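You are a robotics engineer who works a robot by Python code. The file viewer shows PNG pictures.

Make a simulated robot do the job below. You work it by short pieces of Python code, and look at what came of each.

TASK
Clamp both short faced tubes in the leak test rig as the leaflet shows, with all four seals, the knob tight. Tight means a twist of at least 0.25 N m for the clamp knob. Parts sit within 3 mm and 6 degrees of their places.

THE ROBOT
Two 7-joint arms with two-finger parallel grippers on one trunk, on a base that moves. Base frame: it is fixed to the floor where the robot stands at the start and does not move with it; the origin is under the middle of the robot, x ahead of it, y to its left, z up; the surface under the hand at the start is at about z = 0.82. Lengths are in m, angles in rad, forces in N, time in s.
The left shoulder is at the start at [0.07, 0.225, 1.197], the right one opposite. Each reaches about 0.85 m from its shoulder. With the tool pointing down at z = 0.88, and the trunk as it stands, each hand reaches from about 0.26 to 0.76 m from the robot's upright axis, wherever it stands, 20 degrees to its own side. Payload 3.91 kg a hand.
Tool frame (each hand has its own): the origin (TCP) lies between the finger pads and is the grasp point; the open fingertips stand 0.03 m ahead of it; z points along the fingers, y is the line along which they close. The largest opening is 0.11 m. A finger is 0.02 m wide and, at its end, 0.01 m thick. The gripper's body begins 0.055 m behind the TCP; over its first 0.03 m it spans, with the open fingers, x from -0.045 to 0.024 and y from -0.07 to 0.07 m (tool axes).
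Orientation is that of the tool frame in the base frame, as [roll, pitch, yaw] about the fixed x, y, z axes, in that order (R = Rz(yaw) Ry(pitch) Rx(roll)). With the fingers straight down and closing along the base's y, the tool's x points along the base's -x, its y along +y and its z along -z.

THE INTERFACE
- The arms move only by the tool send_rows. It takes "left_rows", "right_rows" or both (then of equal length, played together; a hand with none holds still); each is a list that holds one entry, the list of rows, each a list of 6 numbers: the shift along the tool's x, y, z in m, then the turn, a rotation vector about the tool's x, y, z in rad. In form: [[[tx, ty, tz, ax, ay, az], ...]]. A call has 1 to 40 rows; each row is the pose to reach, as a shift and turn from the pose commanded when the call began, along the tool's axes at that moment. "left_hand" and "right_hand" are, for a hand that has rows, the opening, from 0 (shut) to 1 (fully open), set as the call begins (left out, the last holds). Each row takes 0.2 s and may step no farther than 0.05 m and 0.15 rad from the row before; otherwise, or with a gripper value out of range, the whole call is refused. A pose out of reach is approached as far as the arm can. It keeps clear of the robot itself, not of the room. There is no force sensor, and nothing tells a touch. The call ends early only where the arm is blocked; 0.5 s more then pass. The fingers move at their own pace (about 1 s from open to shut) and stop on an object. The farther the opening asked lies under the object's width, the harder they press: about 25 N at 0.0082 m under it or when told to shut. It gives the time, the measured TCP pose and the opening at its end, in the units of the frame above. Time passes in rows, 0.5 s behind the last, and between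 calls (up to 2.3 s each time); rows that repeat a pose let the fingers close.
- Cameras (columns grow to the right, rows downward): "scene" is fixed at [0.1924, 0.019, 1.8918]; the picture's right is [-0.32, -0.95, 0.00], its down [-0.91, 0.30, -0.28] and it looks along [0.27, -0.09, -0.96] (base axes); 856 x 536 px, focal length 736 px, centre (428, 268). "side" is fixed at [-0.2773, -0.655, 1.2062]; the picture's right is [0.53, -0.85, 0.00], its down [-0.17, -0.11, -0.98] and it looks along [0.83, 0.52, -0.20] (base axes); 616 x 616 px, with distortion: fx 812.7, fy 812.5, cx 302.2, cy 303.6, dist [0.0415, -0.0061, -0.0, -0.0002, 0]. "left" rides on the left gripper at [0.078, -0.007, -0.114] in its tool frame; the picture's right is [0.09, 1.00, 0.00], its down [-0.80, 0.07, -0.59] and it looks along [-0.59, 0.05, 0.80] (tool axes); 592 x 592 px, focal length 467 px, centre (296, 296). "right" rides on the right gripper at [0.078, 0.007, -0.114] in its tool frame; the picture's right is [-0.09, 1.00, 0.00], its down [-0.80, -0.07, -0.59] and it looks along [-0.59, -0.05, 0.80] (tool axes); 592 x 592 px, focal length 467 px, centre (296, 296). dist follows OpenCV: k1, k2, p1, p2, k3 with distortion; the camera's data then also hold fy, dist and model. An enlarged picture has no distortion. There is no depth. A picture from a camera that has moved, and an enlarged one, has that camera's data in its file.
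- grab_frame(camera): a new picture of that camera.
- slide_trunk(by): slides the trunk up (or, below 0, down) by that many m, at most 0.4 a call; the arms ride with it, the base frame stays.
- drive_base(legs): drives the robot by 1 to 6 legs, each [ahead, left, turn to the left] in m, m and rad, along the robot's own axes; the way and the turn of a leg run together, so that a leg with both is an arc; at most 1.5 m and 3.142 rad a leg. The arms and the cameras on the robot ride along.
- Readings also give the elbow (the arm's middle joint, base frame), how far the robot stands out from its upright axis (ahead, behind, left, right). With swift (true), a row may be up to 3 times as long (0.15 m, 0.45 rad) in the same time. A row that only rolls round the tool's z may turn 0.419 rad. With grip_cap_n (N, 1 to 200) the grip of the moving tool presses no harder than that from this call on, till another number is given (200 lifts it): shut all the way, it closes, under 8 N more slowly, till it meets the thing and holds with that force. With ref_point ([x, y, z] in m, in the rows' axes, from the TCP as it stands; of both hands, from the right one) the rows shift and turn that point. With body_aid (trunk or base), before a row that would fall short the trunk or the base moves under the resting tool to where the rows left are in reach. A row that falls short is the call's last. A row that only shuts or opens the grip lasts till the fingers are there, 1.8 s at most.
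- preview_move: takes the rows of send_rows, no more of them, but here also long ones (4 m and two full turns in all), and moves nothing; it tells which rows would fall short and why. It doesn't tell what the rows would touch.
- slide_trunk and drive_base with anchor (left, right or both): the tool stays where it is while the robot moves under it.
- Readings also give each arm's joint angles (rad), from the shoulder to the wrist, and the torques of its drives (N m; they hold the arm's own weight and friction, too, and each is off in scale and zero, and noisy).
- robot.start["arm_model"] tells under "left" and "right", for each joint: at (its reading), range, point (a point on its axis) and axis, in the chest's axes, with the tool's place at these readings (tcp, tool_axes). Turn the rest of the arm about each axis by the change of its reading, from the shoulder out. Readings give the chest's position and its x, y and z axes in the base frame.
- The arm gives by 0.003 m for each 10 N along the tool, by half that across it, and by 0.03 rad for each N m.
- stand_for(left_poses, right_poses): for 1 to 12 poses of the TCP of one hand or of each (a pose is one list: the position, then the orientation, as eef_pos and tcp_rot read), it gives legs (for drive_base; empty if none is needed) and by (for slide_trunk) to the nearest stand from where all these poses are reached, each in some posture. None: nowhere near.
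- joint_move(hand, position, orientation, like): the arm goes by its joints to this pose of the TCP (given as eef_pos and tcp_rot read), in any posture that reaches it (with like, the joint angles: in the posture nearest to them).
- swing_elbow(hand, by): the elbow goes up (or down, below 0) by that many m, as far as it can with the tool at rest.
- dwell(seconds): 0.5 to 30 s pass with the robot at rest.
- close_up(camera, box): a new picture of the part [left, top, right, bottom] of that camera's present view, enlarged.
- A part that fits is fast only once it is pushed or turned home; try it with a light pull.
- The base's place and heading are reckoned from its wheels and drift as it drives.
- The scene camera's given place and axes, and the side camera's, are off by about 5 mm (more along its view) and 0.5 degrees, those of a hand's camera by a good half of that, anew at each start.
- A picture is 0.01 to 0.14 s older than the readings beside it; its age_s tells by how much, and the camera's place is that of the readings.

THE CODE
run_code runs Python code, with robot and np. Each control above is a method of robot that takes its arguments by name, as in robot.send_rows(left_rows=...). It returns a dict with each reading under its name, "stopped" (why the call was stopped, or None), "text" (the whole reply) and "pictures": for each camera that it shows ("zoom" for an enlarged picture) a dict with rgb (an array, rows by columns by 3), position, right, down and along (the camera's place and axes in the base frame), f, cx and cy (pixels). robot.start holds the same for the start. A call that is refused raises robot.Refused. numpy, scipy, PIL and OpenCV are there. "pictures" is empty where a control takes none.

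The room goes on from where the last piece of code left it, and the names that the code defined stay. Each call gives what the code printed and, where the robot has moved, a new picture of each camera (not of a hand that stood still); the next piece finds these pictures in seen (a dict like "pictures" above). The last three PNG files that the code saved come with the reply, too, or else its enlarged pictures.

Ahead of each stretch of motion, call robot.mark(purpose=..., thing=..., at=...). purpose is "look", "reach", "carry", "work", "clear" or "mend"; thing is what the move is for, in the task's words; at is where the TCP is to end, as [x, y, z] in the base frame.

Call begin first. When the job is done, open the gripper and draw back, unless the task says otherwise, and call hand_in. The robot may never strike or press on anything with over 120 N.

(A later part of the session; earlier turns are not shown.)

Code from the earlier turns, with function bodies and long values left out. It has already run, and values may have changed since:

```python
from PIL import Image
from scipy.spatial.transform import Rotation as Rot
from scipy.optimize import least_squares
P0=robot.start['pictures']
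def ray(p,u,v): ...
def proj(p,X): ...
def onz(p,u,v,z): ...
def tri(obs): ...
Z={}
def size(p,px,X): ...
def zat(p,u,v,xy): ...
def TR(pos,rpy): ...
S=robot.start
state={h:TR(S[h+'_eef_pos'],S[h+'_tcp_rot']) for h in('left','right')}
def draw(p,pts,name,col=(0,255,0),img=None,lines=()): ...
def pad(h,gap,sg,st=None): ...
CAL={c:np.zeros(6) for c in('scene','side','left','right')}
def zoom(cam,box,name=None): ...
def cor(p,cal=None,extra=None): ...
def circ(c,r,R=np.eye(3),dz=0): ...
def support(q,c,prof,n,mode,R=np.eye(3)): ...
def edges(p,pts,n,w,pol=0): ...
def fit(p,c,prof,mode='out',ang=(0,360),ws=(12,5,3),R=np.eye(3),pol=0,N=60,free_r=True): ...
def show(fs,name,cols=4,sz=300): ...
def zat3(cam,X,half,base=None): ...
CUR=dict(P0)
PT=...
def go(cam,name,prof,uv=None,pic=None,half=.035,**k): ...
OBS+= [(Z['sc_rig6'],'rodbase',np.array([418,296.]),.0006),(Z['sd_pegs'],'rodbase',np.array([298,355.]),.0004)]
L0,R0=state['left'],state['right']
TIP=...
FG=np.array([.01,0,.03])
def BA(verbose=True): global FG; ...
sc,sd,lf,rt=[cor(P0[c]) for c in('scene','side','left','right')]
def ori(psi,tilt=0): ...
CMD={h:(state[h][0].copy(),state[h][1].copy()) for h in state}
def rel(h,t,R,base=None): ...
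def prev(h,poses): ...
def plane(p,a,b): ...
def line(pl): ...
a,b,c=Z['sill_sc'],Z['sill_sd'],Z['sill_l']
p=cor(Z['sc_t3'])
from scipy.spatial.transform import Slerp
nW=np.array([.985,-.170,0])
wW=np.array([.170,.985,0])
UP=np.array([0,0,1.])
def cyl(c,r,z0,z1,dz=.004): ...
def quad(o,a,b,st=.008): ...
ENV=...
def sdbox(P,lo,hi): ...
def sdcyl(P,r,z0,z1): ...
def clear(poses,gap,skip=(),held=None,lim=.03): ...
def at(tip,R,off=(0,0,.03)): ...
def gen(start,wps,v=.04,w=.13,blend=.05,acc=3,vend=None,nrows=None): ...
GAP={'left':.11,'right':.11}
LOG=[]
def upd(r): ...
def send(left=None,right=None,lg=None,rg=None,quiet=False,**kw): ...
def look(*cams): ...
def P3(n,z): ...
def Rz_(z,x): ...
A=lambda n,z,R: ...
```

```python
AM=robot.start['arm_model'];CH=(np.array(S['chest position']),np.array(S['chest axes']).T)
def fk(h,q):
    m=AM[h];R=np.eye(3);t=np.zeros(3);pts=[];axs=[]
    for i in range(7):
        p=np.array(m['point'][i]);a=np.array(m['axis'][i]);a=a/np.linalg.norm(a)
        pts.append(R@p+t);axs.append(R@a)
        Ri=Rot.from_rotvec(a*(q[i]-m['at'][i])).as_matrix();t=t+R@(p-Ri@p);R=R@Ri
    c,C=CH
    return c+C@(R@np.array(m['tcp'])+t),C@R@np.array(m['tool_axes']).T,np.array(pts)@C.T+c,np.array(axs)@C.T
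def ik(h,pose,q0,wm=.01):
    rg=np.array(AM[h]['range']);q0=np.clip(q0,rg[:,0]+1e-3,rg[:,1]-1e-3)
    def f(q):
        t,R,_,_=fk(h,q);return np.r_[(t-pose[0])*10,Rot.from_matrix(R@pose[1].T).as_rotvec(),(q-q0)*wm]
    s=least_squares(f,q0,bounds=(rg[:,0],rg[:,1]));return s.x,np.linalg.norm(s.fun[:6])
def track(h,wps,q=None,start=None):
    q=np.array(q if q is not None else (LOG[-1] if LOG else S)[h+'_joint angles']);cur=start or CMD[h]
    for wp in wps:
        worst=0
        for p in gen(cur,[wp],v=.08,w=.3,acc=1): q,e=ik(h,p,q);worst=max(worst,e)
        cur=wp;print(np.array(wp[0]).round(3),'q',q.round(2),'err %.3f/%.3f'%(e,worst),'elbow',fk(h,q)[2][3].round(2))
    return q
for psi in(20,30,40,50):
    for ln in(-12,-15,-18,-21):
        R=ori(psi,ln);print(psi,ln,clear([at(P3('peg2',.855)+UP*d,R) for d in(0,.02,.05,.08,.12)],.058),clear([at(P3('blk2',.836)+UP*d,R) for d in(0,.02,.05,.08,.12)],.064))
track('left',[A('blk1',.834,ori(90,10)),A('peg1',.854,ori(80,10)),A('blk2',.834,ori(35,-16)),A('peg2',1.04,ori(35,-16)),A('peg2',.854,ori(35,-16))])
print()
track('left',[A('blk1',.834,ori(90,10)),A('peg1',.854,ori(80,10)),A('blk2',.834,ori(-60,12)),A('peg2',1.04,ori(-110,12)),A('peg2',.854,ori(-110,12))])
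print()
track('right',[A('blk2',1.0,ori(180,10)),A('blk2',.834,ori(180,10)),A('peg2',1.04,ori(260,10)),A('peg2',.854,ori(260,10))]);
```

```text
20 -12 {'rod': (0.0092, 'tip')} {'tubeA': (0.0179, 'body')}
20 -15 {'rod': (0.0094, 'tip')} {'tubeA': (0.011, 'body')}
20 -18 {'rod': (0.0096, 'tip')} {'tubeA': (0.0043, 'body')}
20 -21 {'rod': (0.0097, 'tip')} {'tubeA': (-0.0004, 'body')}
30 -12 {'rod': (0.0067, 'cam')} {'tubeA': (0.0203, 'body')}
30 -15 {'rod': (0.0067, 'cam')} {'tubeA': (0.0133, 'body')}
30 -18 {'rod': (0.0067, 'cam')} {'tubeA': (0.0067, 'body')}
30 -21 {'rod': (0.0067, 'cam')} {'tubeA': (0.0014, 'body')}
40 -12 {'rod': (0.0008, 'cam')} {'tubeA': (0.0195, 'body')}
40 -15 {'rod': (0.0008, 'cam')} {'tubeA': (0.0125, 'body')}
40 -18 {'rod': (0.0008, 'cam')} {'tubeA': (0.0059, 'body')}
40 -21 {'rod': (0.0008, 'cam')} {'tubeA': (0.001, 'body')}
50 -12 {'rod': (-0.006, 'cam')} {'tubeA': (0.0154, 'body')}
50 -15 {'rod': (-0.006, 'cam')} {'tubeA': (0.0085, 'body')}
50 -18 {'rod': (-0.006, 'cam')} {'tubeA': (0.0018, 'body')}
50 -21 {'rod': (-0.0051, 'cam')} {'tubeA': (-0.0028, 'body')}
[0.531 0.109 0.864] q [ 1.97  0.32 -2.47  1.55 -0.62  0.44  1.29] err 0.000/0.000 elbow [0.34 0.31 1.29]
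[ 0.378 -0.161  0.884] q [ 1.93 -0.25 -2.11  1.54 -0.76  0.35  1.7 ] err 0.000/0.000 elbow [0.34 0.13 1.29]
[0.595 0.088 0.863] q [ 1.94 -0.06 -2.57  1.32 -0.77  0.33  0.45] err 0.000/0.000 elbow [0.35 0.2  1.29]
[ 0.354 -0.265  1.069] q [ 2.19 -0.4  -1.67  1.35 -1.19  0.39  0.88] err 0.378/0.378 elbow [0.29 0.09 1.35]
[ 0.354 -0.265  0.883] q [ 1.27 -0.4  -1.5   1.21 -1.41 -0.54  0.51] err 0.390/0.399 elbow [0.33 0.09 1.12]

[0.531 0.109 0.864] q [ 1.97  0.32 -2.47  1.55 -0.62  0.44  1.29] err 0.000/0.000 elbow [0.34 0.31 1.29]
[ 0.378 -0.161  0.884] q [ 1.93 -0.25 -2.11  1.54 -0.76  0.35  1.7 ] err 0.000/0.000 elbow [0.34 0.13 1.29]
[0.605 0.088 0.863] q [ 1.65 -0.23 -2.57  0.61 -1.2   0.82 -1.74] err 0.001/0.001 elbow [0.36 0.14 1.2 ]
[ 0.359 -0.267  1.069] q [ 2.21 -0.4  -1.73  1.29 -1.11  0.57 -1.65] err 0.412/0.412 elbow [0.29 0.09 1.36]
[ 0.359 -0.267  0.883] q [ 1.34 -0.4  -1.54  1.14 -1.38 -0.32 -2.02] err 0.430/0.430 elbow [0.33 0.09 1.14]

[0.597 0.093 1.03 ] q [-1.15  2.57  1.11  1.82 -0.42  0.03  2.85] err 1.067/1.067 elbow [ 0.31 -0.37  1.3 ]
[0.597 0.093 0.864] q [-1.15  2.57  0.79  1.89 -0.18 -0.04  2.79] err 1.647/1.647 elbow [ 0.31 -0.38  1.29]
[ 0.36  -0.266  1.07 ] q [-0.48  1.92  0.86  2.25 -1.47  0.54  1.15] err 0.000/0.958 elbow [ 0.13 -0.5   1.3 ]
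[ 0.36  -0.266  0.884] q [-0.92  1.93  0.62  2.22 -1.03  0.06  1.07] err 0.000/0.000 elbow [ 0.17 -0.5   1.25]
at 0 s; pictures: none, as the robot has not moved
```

```python
from scipy.optimize import minimize
def set_stand(x,y,hd,dz):
    global CH
    Rz=Rot.from_euler('z',np.radians(hd)).as_matrix()
    CH=(np.array([x,y,0])+Rz@np.array([.0059,-.0023,1.197+dz]),Rz@np.array(S['chest axes']).T)
def jac(h,q):
    t,R,p,a=fk(h,q);return t,R,np.vstack([np.cross(a,t-p).T,a.T])
def ikm(h,pose,q0,it=60):
    rg=np.array(AM[h]['range']);q=np.array(q0,float)
    for k in range(it):
        t,R,J=jac(h,q);e=np.r_[pose[0]-t,Rot.from_matrix(pose[1]@R.T).as_rotvec()]
        Jp=J.T@np.linalg.inv(J@J.T+1e-4*np.eye(6))
        g=np.exp(-(q-rg[:,0])/.15)-np.exp(-(rg[:,1]-q)/.15);g=np.clip(g,-3,3)
        dq=Jp@e+(np.eye(7)-Jp@J)@g*.15*(k<it-6)
        q=q+dq*min(1,.3/max(abs(dq).max(),1e-9))
    m=np.minimum(q-rg[:,0],rg[:,1]-q);e=np.linalg.norm(e)
    return q,(m.min() if e<.005 else -9),m.argmin()+1
qL=np.array([1.95,0.2,-2.3,1.5,-.7,.4,1.]);qR=np.array([-.7,2.3,.7,1.9,-1.1,.5,1.2])
LP=dict(blk1=A('blk1',.834,ori(90,10)),blk2=A('blk2',.834,ori(10,-12)),p2hi=A('peg2',1.0,ori(10,-12)),p2=A('peg2',.854,ori(10,-12)),tB=A('peg1',1.03,ori(80)),red2=A('red2',.838,ori(160,12)),br=A('bridge',.84,ori(80)),rod=A('rod',1.04,ori(80)))
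RP=dict(p2=A('peg2',.955,ori(260,0)),p2hi=A('peg2',1.04,ori(260,0)),p2l=A('peg2',.955,ori(260,12)))
for st in((0,0,-15,0),(0,0,-20,0),(0,0,-25,0),(0,-.1,-10,0),(0,-.15,0,0),(0,0,-20,.1),(0,0,-20,-.1),(0,-.05,-20,0)):
    set_stand(*st);print(st,'L',{k:'%.2f j%d'%ikm('left',p,qL)[1:] for k,p in LP.items()},'\n      R',{k:'%.2f j%d'%ikm('right',p,qR)[1:] for k,p in RP.items()})
print(onz(sc,455,448,.3),onz(sc,345,530,.3),onz(sc,562,515,.3))
```

```text
(0, 0, -15, 0) L {'blk1': '0.44 j5', 'blk2': '0.39 j5', 'p2hi': '0.01 j2', 'p2': '-0.01 j2', 'tB': '0.40 j2', 'red2': '0.40 j5', 'br': '0.31 j5', 'rod': '0.25 j2'} 
      R {'p2': '0.07 j2', 'p2hi': '0.06 j2', 'p2l': '0.22 j2'}
(0, 0, -20, 0) L {'blk1': '0.40 j5', 'blk2': '0.36 j5', 'p2hi': '0.10 j2', 'p2': '0.07 j2', 'tB': '0.44 j5', 'red2': '0.41 j5', 'br': '0.32 j5', 'rod': '0.35 j2'} 
      R {'p2': '-0.03 j2', 'p2hi': '-0.03 j2', 'p2l': '0.11 j2'}
(0, 0, -25, 0) L {'blk1': '0.36 j5', 'blk2': '0.33 j5', 'p2hi': '0.19 j2', 'p2': '0.16 j2', 'tB': '0.43 j5', 'red2': '0.41 j5', 'br': '0.31 j5', 'rod': '0.43 j5'} 
      R {'p2': '-0.13 j2', 'p2hi': '-0.13 j2', 'p2l': '0.01 j2'}
(0, -0.1, -10, 0) L {'blk1': '0.40 j5', 'blk2': '0.40 j5', 'p2hi': '0.22 j2', 'p2': '0.16 j2', 'tB': '0.44 j5', 'red2': '0.44 j5', 'br': '0.30 j5', 'rod': '0.45 j5'} 
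      R {'p2': '-0.05 j2', 'p2hi': '-0.04 j2', 'p2l': '0.12 j2'}
(0, -0.15, 0, 0) L {'blk1': '0.42 j5', 'blk2': '0.43 j3', 'p2hi': '0.21 j2', 'p2': '0.14 j2', 'tB': '0.45 j5', 'red2': '0.44 j5', 'br': '0.00 j3', 'rod': '0.43 j2'} 
      R {'p2': '0.00 j2', 'p2hi': '0.02 j2', 'p2l': '0.18 j4'}
(0, 0, -20, 0.1) L {'blk1': '0.49 j3', 'blk2': '0.46 j3', 'p2hi': '0.08 j2', 'p2': '0.08 j2', 'tB': '0.44 j5', 'red2': '0.52 j5', 'br': '0.40 j3', 'rod': '0.34 j2'} 
      R {'p2': '-0.10 j2', 'p2hi': '-0.04 j2', 'p2l': '0.02 j2'}
(0, 0, -20, -0.1) L {'blk1': '0.25 j5', 'blk2': '0.25 j5', 'p2hi': '0.10 j2', 'p2': '0.09 j2', 'tB': '0.37 j1', 'red2': '0.34 j5', 'br': '0.23 j5', 'rod': '0.32 j2'} 
      R {'p2': '-0.04 j2', 'p2hi': '-0.12 j2', 'p2l': '0.12 j2'}
(0, -0.05, -20, 0) L {'blk1': '0.36 j5', 'blk2': '0.35 j5', 'p2hi': '0.24 j2', 'p2': '0.20 j2', 'tB': '0.43 j5', 'red2': '0.42 j5', 'br': '0.31 j5', 'rod': '0.44 j5'} 
      R {'p2': '-0.13 j2', 'p2hi': '-0.13 j2', 'p2l': '0.02 j2'}
[ 0.2467 -0.0712  0.3   ] [0.1618 0.1923 0.3   ] [ 0.0536 -0.2369  0.3   ]
at 0 s; pictures: none, as the robot has not moved
```

```python
robot.mark(purpose='reach',thing='first black seal',at=[0.531,0.109,0.864])
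r=robot.drive_base(legs=[[-0.003,-0.092,-0.175]])
print(r['text']);upd(r)
```

```text
clock: 1.8
left_eef_pos: [0.5709, -0.0051, 1.1727]
left_tcp_rot: [3.139, -0.001, 2.962]
left_finger_gap: 0.1102
left_joint angles: [2.44, 0.274, -2.365, 1.244, -1.463, 0.922, 2.243]
left_joint torques: [16.02, 0.21, 3.46, -7.03, 0.06, 0.09, -0.15]
left_elbow: [0.3062, 0.1459, 1.4096]
right_eef_pos: [0.3759, -0.4282, 1.1971]
right_tcp_rot: [3.139, 0.001, 2.965]
right_finger_gap: 0.1099
right_joint angles: [-0.305, 2.552, 0.668, 1.766, -1.464, 0.918, 2.316]
right_joint torques: [10.29, 4.9, 5.12, -5.0, 0.1, 0.08, -0.16]
right_elbow: [0.0786, -0.4968, 1.4345]
trunk travel left (down, up): [-0.692, 0.248]
robot x, y, heading: [-0.0111, -0.0897, -0.186]
stands out: [0.609, 0.265, 0.371, 0.464]
chest position: [-0.0075, -0.0951, 1.1978]
chest axes: [[0.984, -0.1782, -0.0037], [0.1782, 0.984, 0.0015], [0.0034, -0.0022, 1.0]]
at 2 s; pictures: scene, right, left, side
```

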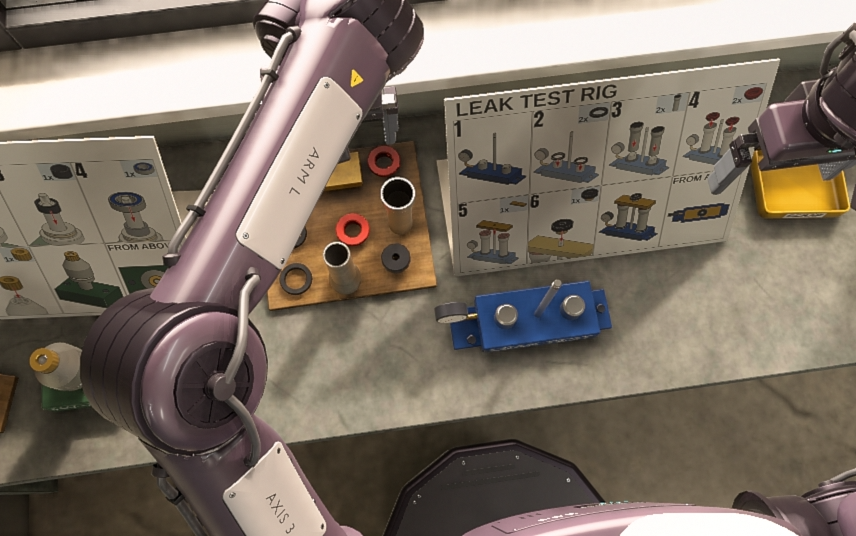

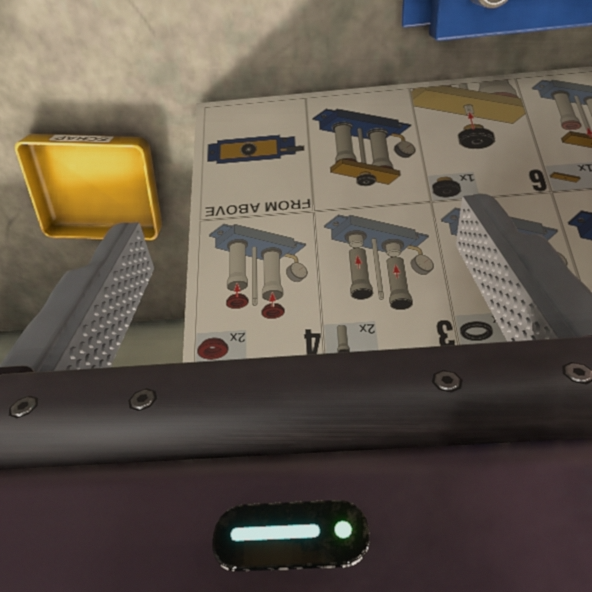

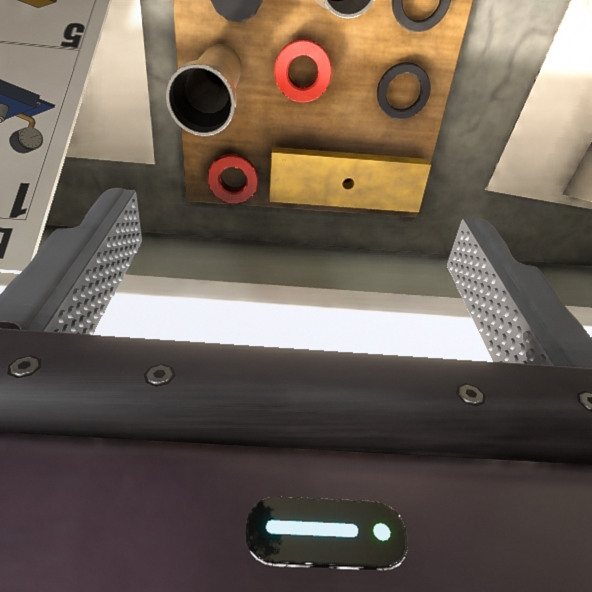

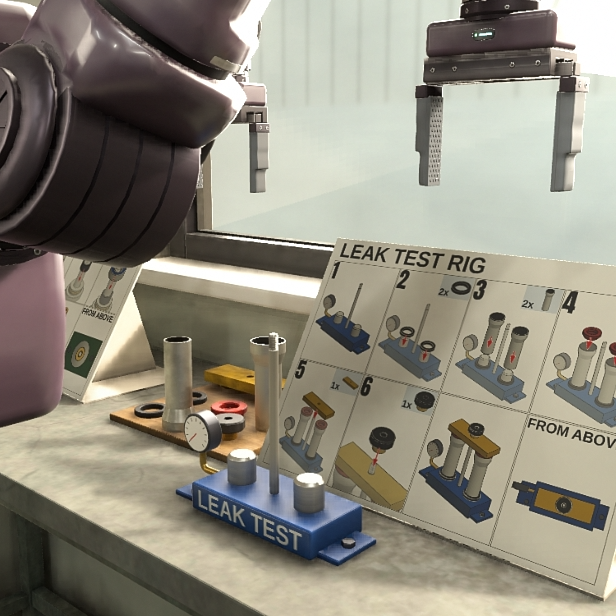

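```python
CH=(np.array(r['chest position']),np.array(r['chest axes']).T)
CMD={h:(state[h][0].copy(),state[h][1].copy()) for h in state}
look('scene','side','left','right')
for h in state:
    p=CUR[h];t,R=state[h];print(R.T@(p['position']-t), R.T@p['right'],R.T@p['down'],R.T@p['along'])
for o in OBS+TIP: o[0]['pre']=True
Z['sd_tip2']=zoom('side',[405,60,595,250],'x2.png')
Z['sd_tipL']=zoom('side',[205,110,307,212],'x3.png')
fs=[go('left','blk2','blk',ws=(20,8,3,2)),go('left','red1','redtop',ws=(20,8,3,2),pol=-1),go('left','red2','redtop',ws=(20,8,3,2),pol=-1),go('left','bridge','hole',ws=(20,8,3,2),pol=1),go('left','tubeB','tBi',ws=(12,6,3,2),pol=1),go('left','blk1','blk',ws=(20,8,3,2),ang=(-10,190))]
show(fs,'x1.png',3)
for f in fs: print(f['name'],((f['C']-PT[f['name']])*1e3).round(1))
```

```text
[ 0.0792 -0.007  -0.1129] [ 0.0888  0.9961 -0.0008] [-0.8017  0.071  -0.5934] [-0.591   0.0533  0.805 ]
[ 0.0787  0.0066 -0.1139] [-0.0886  0.9961 -0.0003] [-0.8014 -0.0715 -0.5938] [-0.5915 -0.0523  0.8047]
left blk2 uv [270.7 300. ] dr -0.42 frac 0.92 rms 0.38
left red1 uv [272.3 293.6] dr 0.14 frac 0.75 rms 0.72
left red2 uv [271.4 293.2] dr 0.02 frac 0.78 rms 0.65
left bridge uv [271.3 294.5] dr -0.12 frac 1.00 rms 0.46
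left tubeB uv [279.8 295.1] dr 0.09 frac 0.33 rms 0.75
left blk1 uv [272.1  -6.8] dr -0.43 frac 0.85 rms 0.17
blk2 [ 0.  -3.7  0.3]
red1 [-0.5 -3.3 -0.1]
red2 [-0.8 -4.2 -0.3]
bridge [-0.5 -3.9 -0.1]
tubeB [-0.2 -1.6 -0.1]
blk1 [ 0.  -3.4  0.2]
at 2 s; pictures: x2.png, x3.png, x1.png
```

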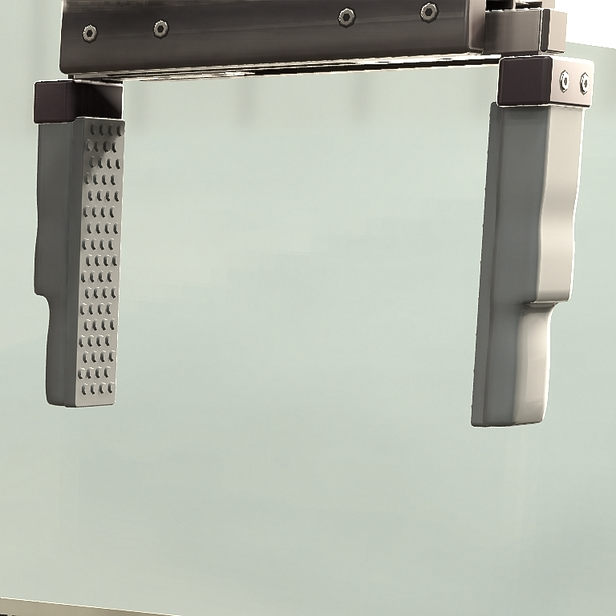

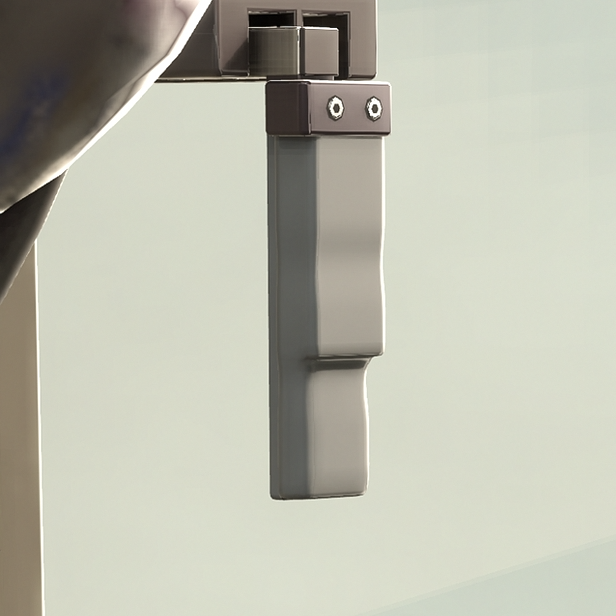

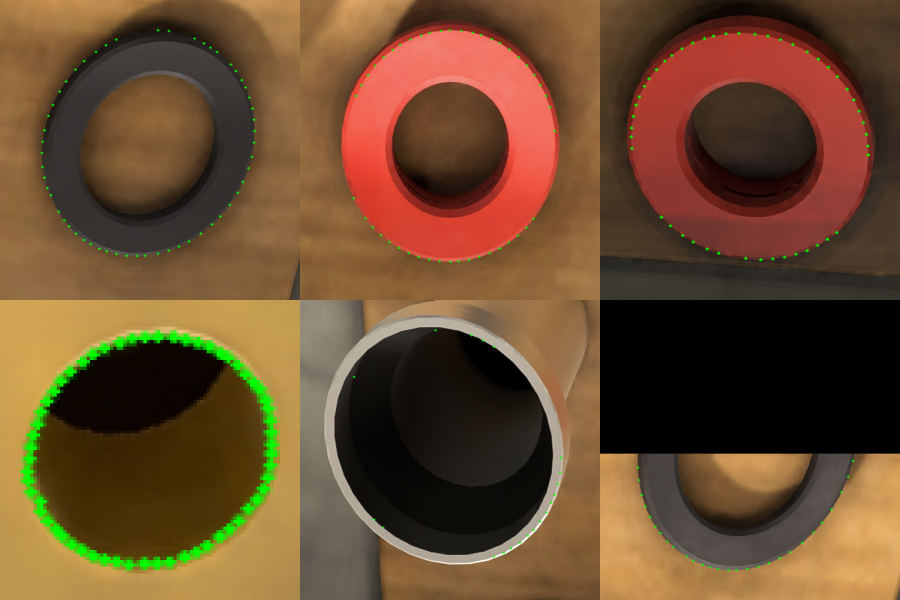

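```python
def Rc(p):
    U,_,Vt=np.linalg.svd(np.stack([p['right'],p['down'],p['along']],1));return U@Vt
for D in(P0,CUR):
    a,b=D['left'],D['right']
    print(a['position'],b['position'],Rc(a).T@(b['position']-a['position']),Rot.from_matrix(Rc(a).T@Rc(b)).as_rotvec(),Rc(a)[2],Rc(b)[2])
for st in({'left':L0,'right':R0},state):
    a,b=st['left'],st['right'];print(a[0],b[0],a[1].T@(b[0]-a[0]),Rot.from_matrix(a[1].T@b[1]).as_rotvec())
print(seen['left']['position'],seen['right']['position'])
```

```text
[0.4779 0.1847 1.2846] [ 0.3619 -0.2533  1.3102] [-0.4261 -0.1086 -0.1123] [-0.0024 -0.1048  0.1407] [-0.      0.5952 -0.8036] [-0.0003  0.5971 -0.8022]
[0.4918 0.0018 1.2857] [ 0.2994 -0.4081  1.3109] [-0.4256 -0.1086 -0.1131] [-0.0026 -0.104   0.1402] [ 0.0035  0.5928 -0.8053] [ 0.003   0.5944 -0.8041]
[0.555  0.1915 1.1723] [ 0.4408 -0.2598  1.1982] [ 0.1135 -0.4515 -0.0261] [-0.0012 -0.001  -0.001 ]
[ 0.5709 -0.0051  1.1727] [ 0.3759 -0.4282  1.1971] [ 0.1163 -0.4511 -0.0255] [ 0.    -0.002 -0.003]
[0.4918 0.0018 1.2857] [ 0.2994 -0.4081  1.3109]
at 2 s; pictures: none, as the robot has not moved
```

```python
def mount(h):
    s=1 if h=='left' else -1;sp,cp=.0886*s,np.sqrt(1-.0886**2);cz=.804;sz=np.sqrt(1-cz**2)
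    right=np.array([sp,cp,0]);al=np.array([-sz*cp,sz*sp,cz])
    return np.array([.0785*cp,-.0785*sp,-.1136]),np.stack([right,np.cross(al,right),al],1)
def tcp_of(p):
    tm,Rm=mount(p['cam']);R=Rc(p)@Rm.T;return (np.array(p['position'])-R@tm,R)
def refresh():
    look('left','right')
    for h in state: state[h]=tcp_of(CUR[h]);CUR[h]['st']=state[h]
_upd=upd
def upd(r): _upd(r);refresh()
refresh();CMD={h:(state[h][0].copy(),state[h][1].copy()) for h in state}
for o in OBS+TIP:
    if 'st' in o[0]: o[0]['st']=tcp_of(o[0])
R0=tcp_of(P0['right'])
TIP=[(p,p['st'] if 'st' in p else R0,*rest) for p,_,*rest in TIP]
Z['sd_tip']['pretip']=True
TIP+=[(Z['sd_tip2'],state['right'],.11,1,1,(75,406)),(Z['sd_tip2'],state['right'],.11,-1,1,(115,404)),(Z['sd_tip2'],state['right'],.11,1,-1,(470,426)),(Z['sd_tipL'],state['left'],.11,1,-1,(269,498))]
fs[4]=go('left','tubeB','tBi',(262,297),fs[4]['p'],ws=(8,5,3,2),pol=1)
for f in fs:
    f['p']['st']=state['left'];OBS.append((f['p'],f['name'],f['uv'],.0004 if f['name'][:3] in('red','kno') or f['name']=='blk1' else .00025))
DR=np.zeros(3)
def BA(verbose=True,sig=(.0002,.0006)):
    global FG,DR
    names=sorted({o[1] for o in OBS});cams=list(CAL)
    key=lambda p:(p['cam'],tuple(np.round(p['st'][0],4)))
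    keys=list(dict.fromkeys(key(o[0]) for o in OBS if 'st' in o[0]))
    def unpack(x):
        cal={c:x[6*i:6*i+6] for i,c in enumerate(cams)};o=24
        pts={n:x[o+3*i:o+3*i+3] for i,n in enumerate(names)};o+=3*len(names)
        fg=x[o:o+3];dr=x[o+3:o+6];o+=6
        return cal,pts,fg,dr,{k:x[o+6*i:o+6*i+6] for i,k in enumerate(keys)}
    def res(x,det=False):
        cal,pts,fg,dr,ex=unpack(x);r=[];D=[];cache={}
        Rd=Rot.from_euler('z',dr[2]).as_matrix();td=np.array([dr[0],dr[1],0])
        for p,n,uv,s in OBS:
            k=id(p)
            if k not in cache: cache[k]=cor(p,cal,ex[key(p)] if 'st' in p else None)
            q=cache[k];X=pts[n]
            if 'st' in p and p.get('pre'): X=Rd.T@(X-td)
            e=(proj(q,X)-uv)*((X-q['position'])@q['along'])/q['f'];r.append(e/s);D.append((p['cam'],n,(e*1e3).round(2)))
        for p,(t,R),g,sx,sy,uv in TIP:
            k=('t',id(p))
            if k not in cache: cache[k]=cor(p,cal)
            q=cache[k];X=t+R@np.array([sx*fg[0],sy*(g/2+fg[1]),fg[2]])
            if p.get('pretip'): X=Rd@X+td
            e=(proj(q,X)-uv)*((X-q['position'])@q['along'])/q['f'];r.append(e/(.0002 if 'st' in p else .0004));D.append((p['cam'],'tip',(e*1e3).round(2)))
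        for c in cams:
            r.append(cal[c]/(np.array([.005,.005,.008,.008,.008,.008]) if c in('scene','side') else np.array([.002,.002,.003,.004,.004,.004])))
        for k in keys: r.append(ex[k]/np.array([sig[0]]*3+[sig[1]]*3))
        r.append((fg-[.01,0,.03])/[.0005,.0005,.0007]);r.append(dr/[.004,.004,.01])
        for a,b in(('tubeA','tubeB'),('peg1','peg2'),('blk1','blk2'),('red1','red2')): r.append([(pts[a][2]-pts[b][2])/.0002])
        r.append(((pts['peg1']+pts['peg2'])/2-pts['rod'])[:2]/.0002);r.append((pts['rodbase']-pts['rod'])[:2]/.0002)
        return D if det else np.concatenate(r)
    x0=np.r_[np.concatenate([CAL[c] for c in cams]),np.concatenate([PT[n] for n in names]),FG,DR,np.zeros(6*len(keys))]
    s=least_squares(res,x0,x_scale=1e-3,loss='soft_l1',f_scale=2,max_nfev=15)
    cal,pts,FG,DR,ex=unpack(s.x);sd=np.sqrt(np.diag(np.linalg.inv(s.jac.T@s.jac)));psd=unpack(sd)[1]
    for c in cams: CAL[c]=cal[c].copy()
    for n in names: PT[n]=pts[n].copy()
    print('cost',round(s.cost,1),'FG',FG,'drift',DR)
    if verbose:
        for c in cams: print(c,(CAL[c]*1e3).round(1))
        for n in names: print(n,PT[n],(psd[n]*1e3).round(1))
    print([(a,b,c.tolist()) for a,b,c in res(s.x,True) if np.abs(c).max()>.45])
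BA()
```

```text
left tubeB uv [267.9 294.9] dr 0.60 frac 0.43 rms 0.60
cost 18.7 FG [0.0099 0.0007 0.0301] drift [ 0.0002  0.0002 -0.0051]
scene [ 5.  -0.3 10.  -0.7  4.1 -7. ]
side [-1.6  1.  -2.6  0.4  4.6 -0.6]
left [-1.   0.5 -1.8 -0.8 -1.1 -1.9]
right [-1.4 -0.7 -3.6 -1.   0.  -0.1]
blk1 [0.5315 0.1016 0.8371] [0.8 0.7 1. ]
blk2 [0.6025 0.0903 0.8371] [0.9 0.7 1.1]
bridge [0.6772 0.0363 0.8564] [0.9 0.7 1.1]
knob [ 0.5118 -0.0476  0.8554] [0.8 0.6 1.1]
peg1 [ 0.3765 -0.1687  0.8796] [0.8 0.6 0.9]
peg2 [ 0.3595 -0.2631  0.8796] [0.9 0.6 0.9]
red1 [0.5766 0.0001 0.845 ] [0.8 0.7 1.1]
red2 [ 0.6688 -0.0771  0.845 ] [1.  0.7 1.1]
rod [ 0.368  -0.2158  1.0176] [0.8 0.5 0.8]
rodbase [ 0.368  -0.2158  0.8501] [0.8 0.5 1. ]
tubeA [0.5097 0.032  0.9492] [0.7 0.6 0.9]
tubeB [ 0.5685 -0.0717  0.9492] [0.6 0.5 0.9]
[('side', 'tip', [-0.27, 0.47]), ('side', 'tip', [-0.21, 0.51]), ('side', 'tip', [-0.15, -0.56])]
at 2 s; pictures: none, as the robot has not moved
```

```python
ENV['rod']=cyl(PT['rod'],.005,.85,1.018)
ENV['tubeA']=np.r_[cyl(PT['tubeA'],.018,.86,.95),cyl(PT['tubeA'],.0234,.83,.86)];ENV['tubeB']=np.r_[cyl(PT['tubeB'],.018,.83,.92),cyl(PT['tubeB'],.0234,.92,.95)]
for k in('leafR','leafL','sill','gauge'): ENV[k]=ENV[k]+[0,-.003,-.002]
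Rb1=ori(92,10)
pl=gen(CMD['left'],[A('blk1',1.0,ori(115,8)),A('blk1',.885,Rb1)],v=.045,w=.14,blend=.08)
pr=gen(CMD['right'],[([.35,-.47,1.17],ori(258,20))],v=.045,w=.14,nrows=len(pl))
print(len(pl),len(pr),clear(pl,.08,lim=.05),clear(pr,.11,lim=.08),clear([A('blk1',.832,Rb1)],.062))
r=robot.preview_move(left_rows=[[rel('left',*p) for p in pl]]);print(r['text'])
r=prev('right',[pr[-1],([.42,-.26,1.17],Rz_(wW-.2*UP,-UP)),A('peg2',1.08,ori(260,12)),A('peg2',.955,ori(260,12))])
r=prev('left',[pl[-1],A('blk1',.834,Rb1),A('blk1',.98,Rb1),A('peg1',.95,ori(80,10)),A('peg1',.854,ori(80,10)),A('peg1',.98,ori(80,10)),A('blk2',.98,ori(20,-11)),A('blk2',.834,ori(20,-11)),A('blk2',1.04,ori(20,-11)),A('peg2',1.04,ori(20,-11)),A('peg2',.854,ori(20,-11))])
```

```text
12 14 {'tubeA': (0.0327, 'tip')} {} {'tubeA': (0.0213, 'body')}
every row is in reach
every row is in reach
every row is in reach
at 2 s; pictures: scene, side
```

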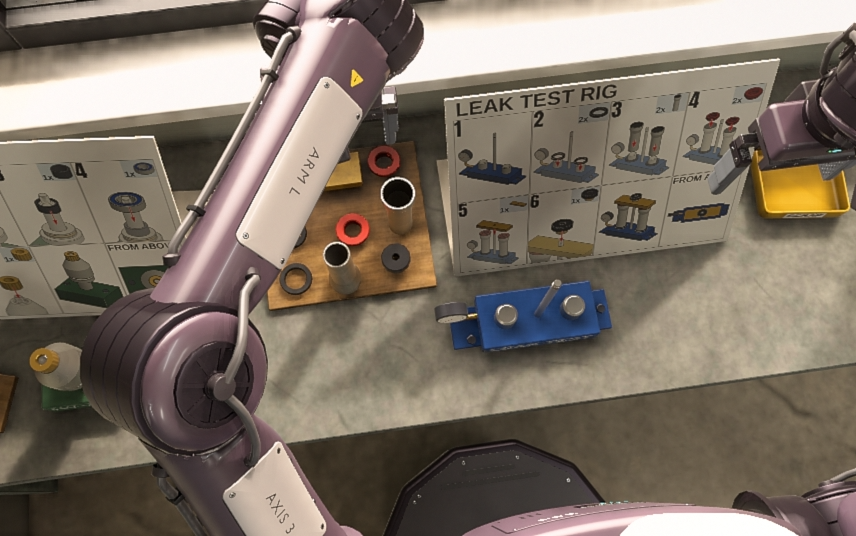

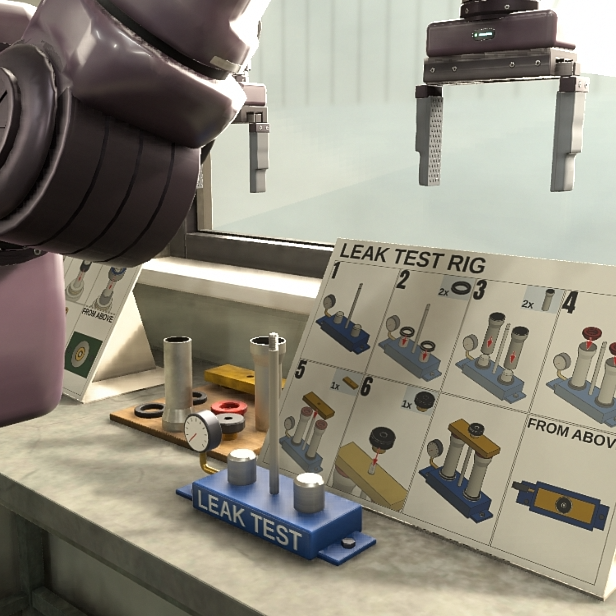

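```python
pl=gen(CMD['left'],[A('blk1',1.0,ori(115,8)),A('blk1',.875,Rb1)],v=.045,w=.14,blend=.08,nrows=14)
robot.mark(purpose='reach',thing='first black seal',at=pl[-1][0].round(3).tolist())
r=send(left=pl,right=pr,lg=.061,rg=.075)
```

```text
left rows 14 pos [0.5301 0.1075 0.9065] err mm [-1.1  0.6  2. ] rot mrad [-2.  -3.   1.3] gap 0.0614 
  q [1.95, 0.997, -2.182, 1.714, -1.108, 0.264, 0.927] tau [14.16, -2.76, 7.45, -2.13, 0.21, 0.18, -0.09] elbow [0.3073, 0.3213, 1.2499]
right rows 14 pos [ 0.3479 -0.4677  1.1699] err mm [-2.1  2.3 -0.1] rot mrad [-3.3  4.1 -1.5] gap 0.0747 
  q [-0.07, 2.321, 0.304, 1.866, -1.162, 1.049, 0.773] tau [8.64, 8.41, 5.99, -4.44, 0.36, 0.25, -0.18] elbow [0.0141, -0.5454, 1.4075]
stopped None clock 5.7 chest [-0.007, -0.0932, 1.1956]
at 6 s; pictures: scene, right, left, side
```

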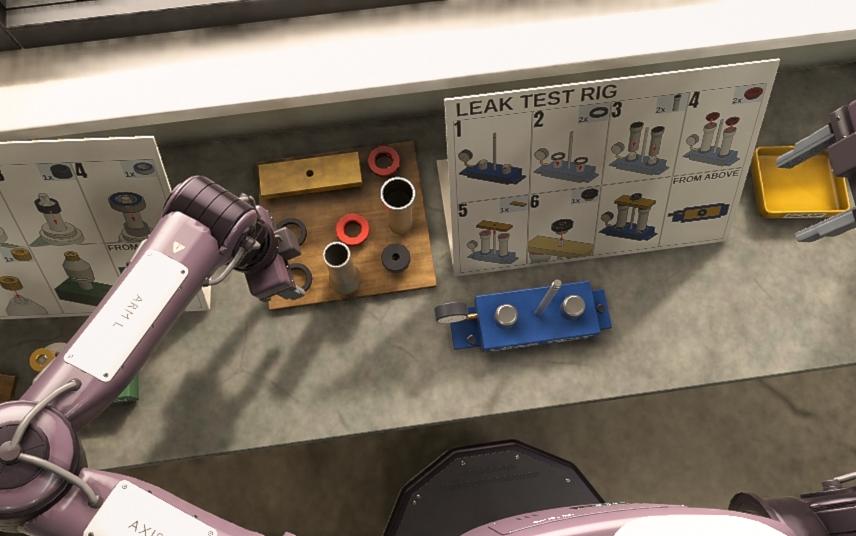

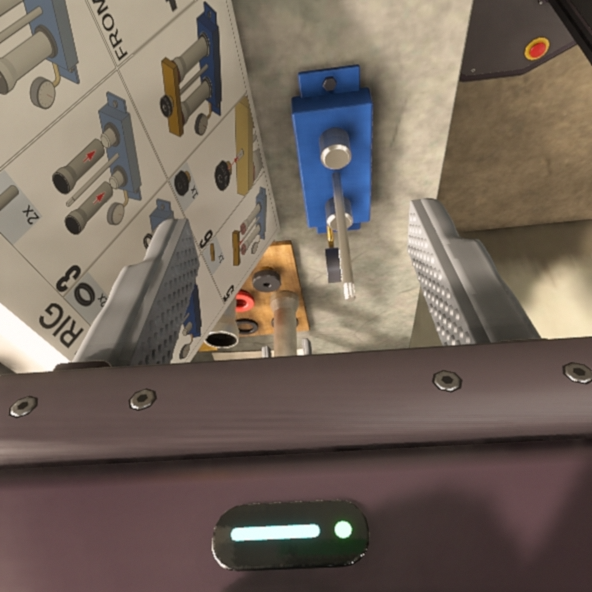

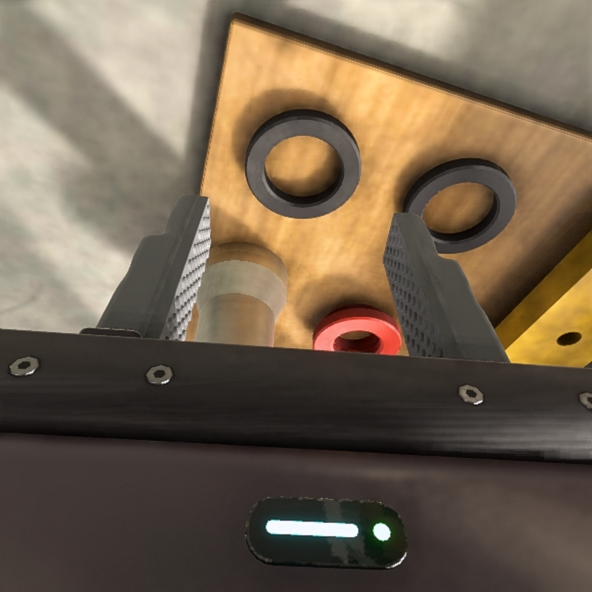

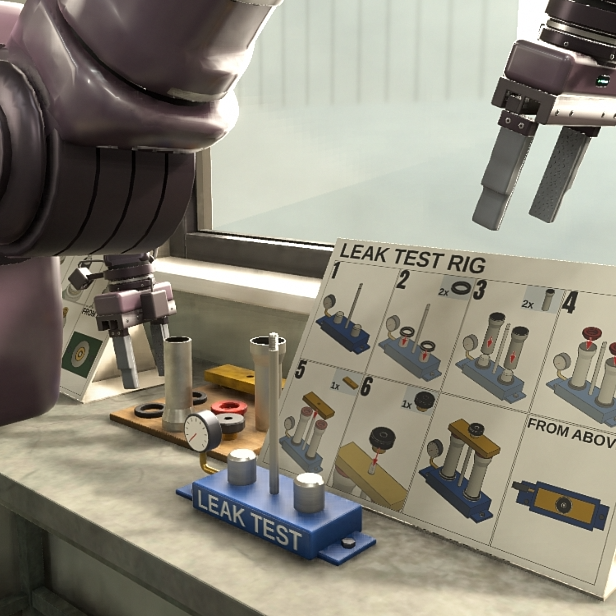

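```python
def err(h):
    t,R=state[h];print(h,'pos',t,'err mm',((t-CMD[h][0])*1e3).round(1),'rot mrad',(Rot.from_matrix(R@CMD[h][1].T).as_rotvec()*1e3).round(1))
refresh();look('scene','side');err('left');err('right')
fs=[go('left','blk1','blk',ws=(20,8,3,2)),go('left','blk2','blk',ws=(20,8,3,2),ang=(200,440)),go('left','bridge','hole',ws=(20,8,3,2),pol=1),
    go('right','peg2','peg',ws=(14,6,3,2),ang=(0,180)),go('right','rod','rod',ws=(14,6,3,2),ang=(0,180),free_r=False),go('right','knob','khole',ws=(14,6,3,2),pol=1)]
show(fs,'x1.png',3)
for f in fs: print(f['name'],((f['C']-PT[f['name']])*1e3).round(1))
p=zoom('side',[70,260,205,395]);Z['sd_tipL2']=p
draw(cor(p),[],'x2.png',lines=[pad('left',GAP['left'],1),pad('left',GAP['left'],-1)])
p=zoom('scene',[713,140,856,250]);Z['sc_tipR']=p
draw(cor(p),[],'x3.png',lines=[pad('right',GAP['right'],1),pad('right',GAP['right'],-1)]);
```

```text
left pos [0.5301 0.1075 0.9065] err mm [-1.1  0.6  2. ] rot mrad [-2.  -3.   1.3]
right pos [ 0.3479 -0.4677  1.1699] err mm [-2.1  2.3 -0.1] rot mrad [-3.3  4.1 -1.5]
left blk1 uv [295.6 304.7] dr -0.23 frac 1.00 rms 0.22
left blk2 uv [294.  304.3] dr 0.09 frac 0.65 rms 0.59
left bridge uv [492.9 304.4] dr -0.16 frac 1.00 rms 0.47
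right peg2 uv [300.7 285. ] dr 0.01 frac 1.00 rms 0.18
right rod uv [294.1 284.8] dr -0.00 frac 0.67 rms 0.72
right knob uv [297.6 284.5] dr -0.89 frac 1.00 rms 0.33
blk1 [ 0.2 -0.8  0.8]
blk2 [ 0.  -0.7  0.8]
bridge [-0.2 -0.6  0.6]
peg2 [-0.8 -0.8 -1.5]
rod [-0.3 -1.1 -1.7]
knob [-1.2 -1.1 -2.1]
at 6 s; pictures: x1.png, x2.png, x3.png
```

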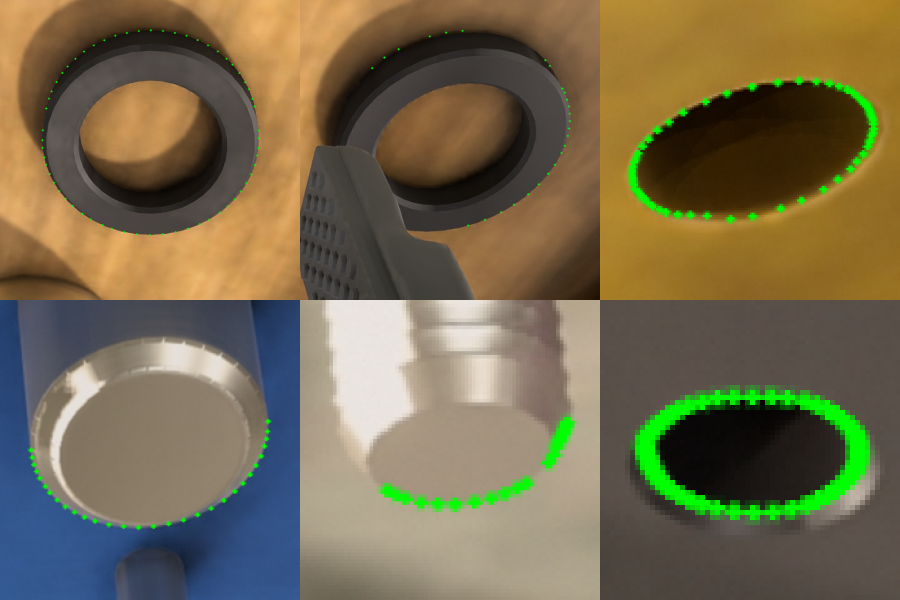

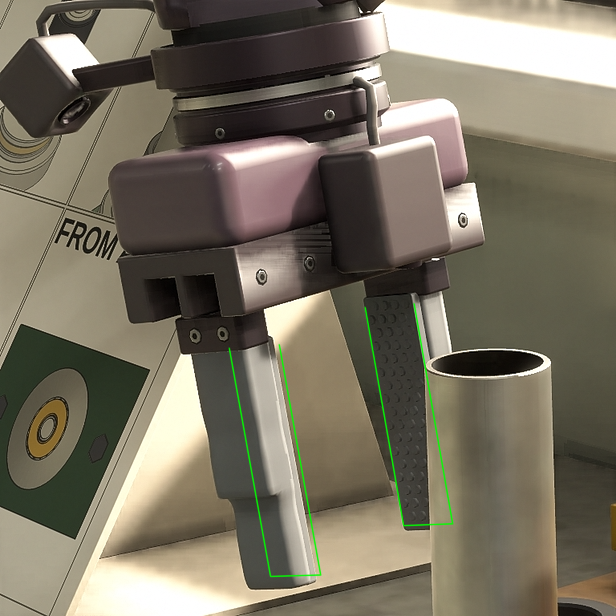

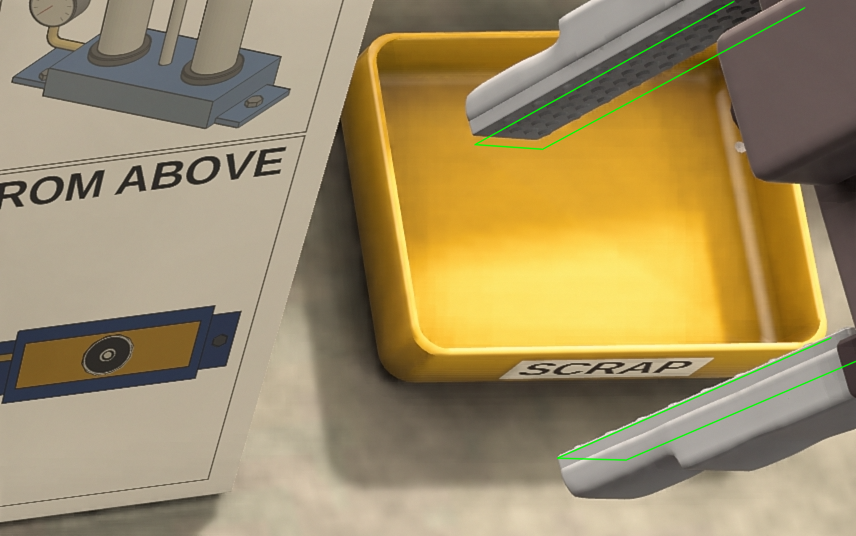

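```python
for f,s in zip(fs,(.0002,.0004,.0002,.0002,.0005,.0006)): OBS.append((f['p'],f['name'],f['uv'],s))
TIP+=[(Z['sd_tipL2'],state['left'],GAP['left'],1,1,(403,529)),(Z['sd_tipL2'],state['left'],GAP['left'],-1,-1,(316,582)),
      (Z['sc_tipR'],state['right'],GAP['right'],-1,-1,(474,135)),(Z['sc_tipR'],state['right'],GAP['right'],1,-1,(540,139)),(Z['sc_tipR'],state['right'],GAP['right'],-1,1,(558,458))]
BA()
```

```text
cost 30.1 FG [0.01   0.0009 0.0303] drift [-0.0001  0.0002 -0.0056]
scene [ 5.5  1.3 11.1  1.1  3.8 -5. ]
side [-3.1  3.3 -2.8  3.1  6.2 -0.5]
left [-0.7  0.2 -2.5 -3.2 -2.5 -2.1]
right [-1.3 -1.3 -4.3 -5.1 -0.7 -0.8]
blk1 [0.5317 0.101  0.8381] [0.3 0.3 0.7]
blk2 [0.6027 0.0896 0.8381] [0.3 0.3 0.7]
bridge [0.6773 0.0356 0.8574] [0.3 0.3 0.7]
knob [ 0.5118 -0.048   0.856 ] [0.4 0.4 0.8]
peg1 [ 0.3766 -0.1687  0.8795] [0.3 0.3 0.7]
peg2 [ 0.3594 -0.263   0.8795] [0.3 0.3 0.7]
red1 [ 0.5767 -0.0005  0.8459] [0.3 0.3 0.7]
red2 [ 0.6687 -0.0778  0.8459] [0.5 0.4 0.8]
rod [ 0.368  -0.2157  1.0174] [0.2 0.3 0.7]
rodbase [ 0.368  -0.2158  0.8502] [0.3 0.3 0.8]
tubeA [0.5098 0.0315 0.9498] [0.4 0.4 0.7]
tubeB [ 0.5684 -0.0721  0.9498] [0.3 0.2 0.7]
[('side', 'tip', [-0.52, 0.64]), ('side', 'tip', [0.2, 0.57]), ('side', 'tip', [0.02, 0.53]), ('side', 'tip', [-0.03, -0.59]), ('side', 'tip', [0.38, -0.69]), ('side', 'tip', [0.12, -0.98])]
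at 6 s; pictures: none, as the robot has not moved
```

```python
def bias(h):
    return state[h][0]-CMD[h][0], state[h][1]@CMD[h][1].T
def comp(h,pose,k=1.):
    dt,dR=bias(h);dR=Rot.from_rotvec(Rot.from_matrix(dR).as_rotvec()*k).as_matrix()
    return (np.array(pose[0])-k*dt,dR.T@pose[1])
def tip(h): return state[h][0]+state[h][1]@[0,0,.03]
g=comp('left',A('blk1',.8330,Rb1))
robot.mark(purpose='reach',thing='first black seal',at=g[0].round(3).tolist())
r=send(left=gen(CMD['left'],[g],v=.02,acc=2))
print(tip('left'),PT['blk1'])
p=zat3('side',P3('blk1',.84),.04);Image.fromarray(p['rgb']).save('x1.png')
```

```text
left rows 4 pos [0.5312 0.1086 0.8615] err mm [-1.4  3.   0.9] rot mrad [-4.6 -5.7  4.7] gap 0.0614 
  q [1.841, 0.976, -2.192, 1.669, -1.019, 0.218, 0.909] tau [14.06, -2.56, 6.87, -1.67, 0.43, 0.05, -0.13] elbow [0.3155, 0.3197, 1.2326]
stopped None clock 6.9 chest [-0.0067, -0.0932, 1.1957]
[0.5315 0.1033 0.832 ] [0.5317 0.101  0.8381]
at 7 s; pictures: scene, left, side, x1.png
```

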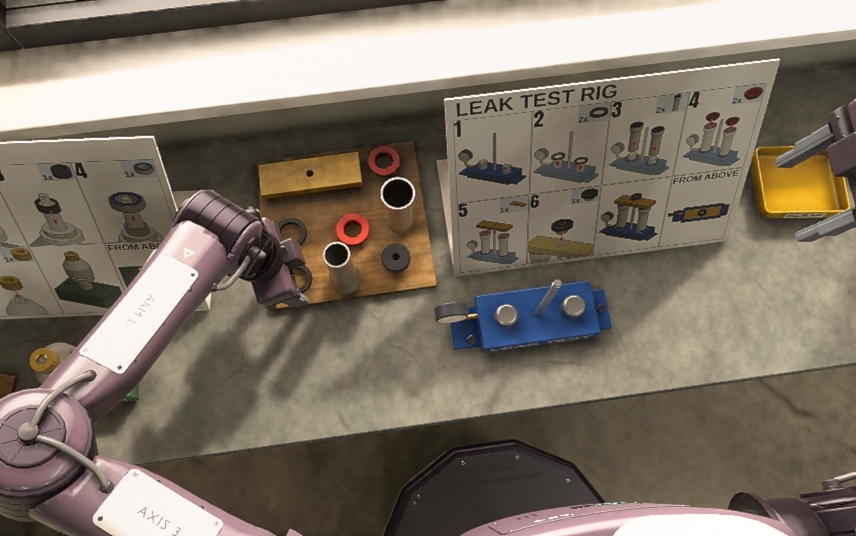

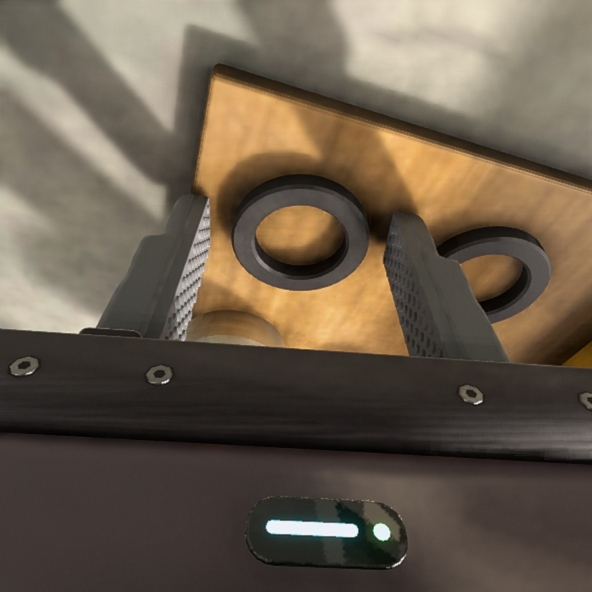

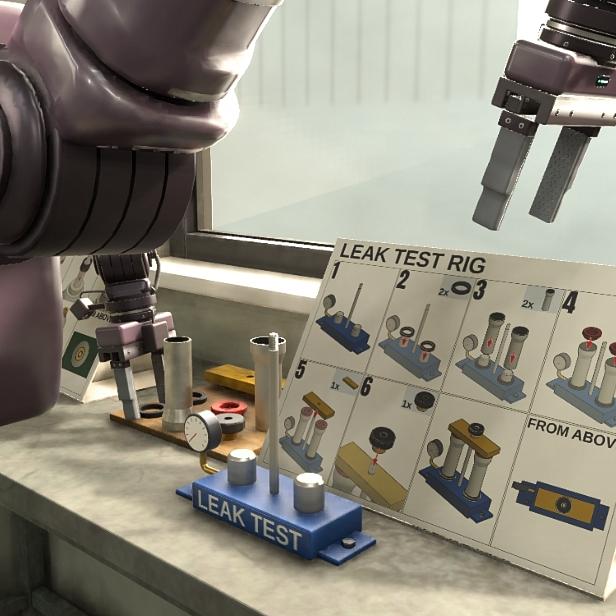

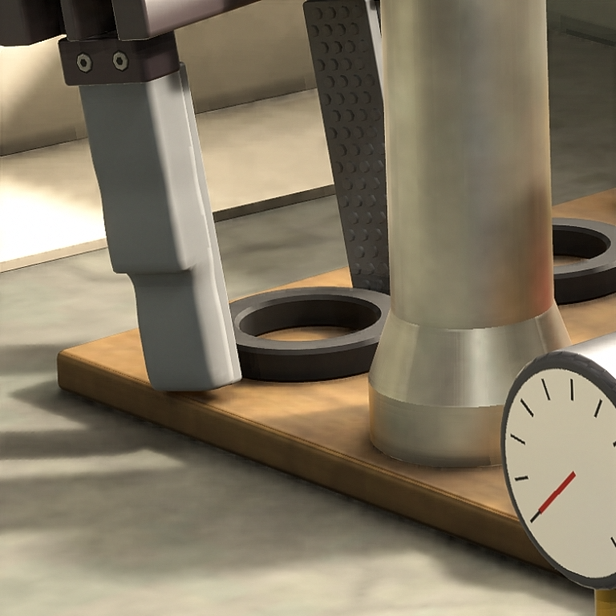

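```python
s0=state['left'];refresh();err('left');print(LOG[-1]['left_eef_pos'])
f=go('left','blk1','blk',ws=(20,8,3,2));print(((f['C']-PT['blk1'])*1e3).round(2))
OBS.append((f['p'],'blk1',f['uv'],.0002))
robot.mark(purpose='reach',thing='first black seal',at=state['left'][0].round(3).tolist())
r=send(left=[CMD['left']],lg=0)
refresh();err('left')
f=go('left','blk1','blk',ws=(20,8,3,2),ang=[(30,150),(210,330)]);print(((f['C']-PT['blk1'])*1e3).round(2));show([f],'x1.png',1,592)
```

```text
left pos [0.5312 0.1086 0.8615] err mm [-1.4  3.   0.9] rot mrad [-4.6 -5.7  4.7]
[0.532, 0.1089, 0.8615]
left blk1 uv [299.2 291.1] dr -0.27 frac 0.87 rms 0.30
[ 0.35  0.47 -0.46]
left rows 1 pos [0.5317 0.1104 0.8608] err mm [-1.   4.8  0.3] rot mrad [-1.1 -5.3  1.6] gap 0.0463 
  q [1.84, 0.97, -2.19, 1.665, -1.023, 0.222, 0.909] tau [14.08, -1.46, 6.36, -1.09, 0.07, 0.13, -0.03] elbow [0.3174, 0.3192, 1.2355]
stopped None clock 8.1 chest [-0.0069, -0.0933, 1.1957]
left pos [0.5317 0.1104 0.8608] err mm [-1.   4.8  0.3] rot mrad [-1.1 -5.3  1.6]
left blk1 uv [304.3 287.1] dr -2.24 frac 0.42 rms 0.55
[ 0.88  0.8  -0.74]
at 8 s; pictures: scene, left, side, x1.png
```

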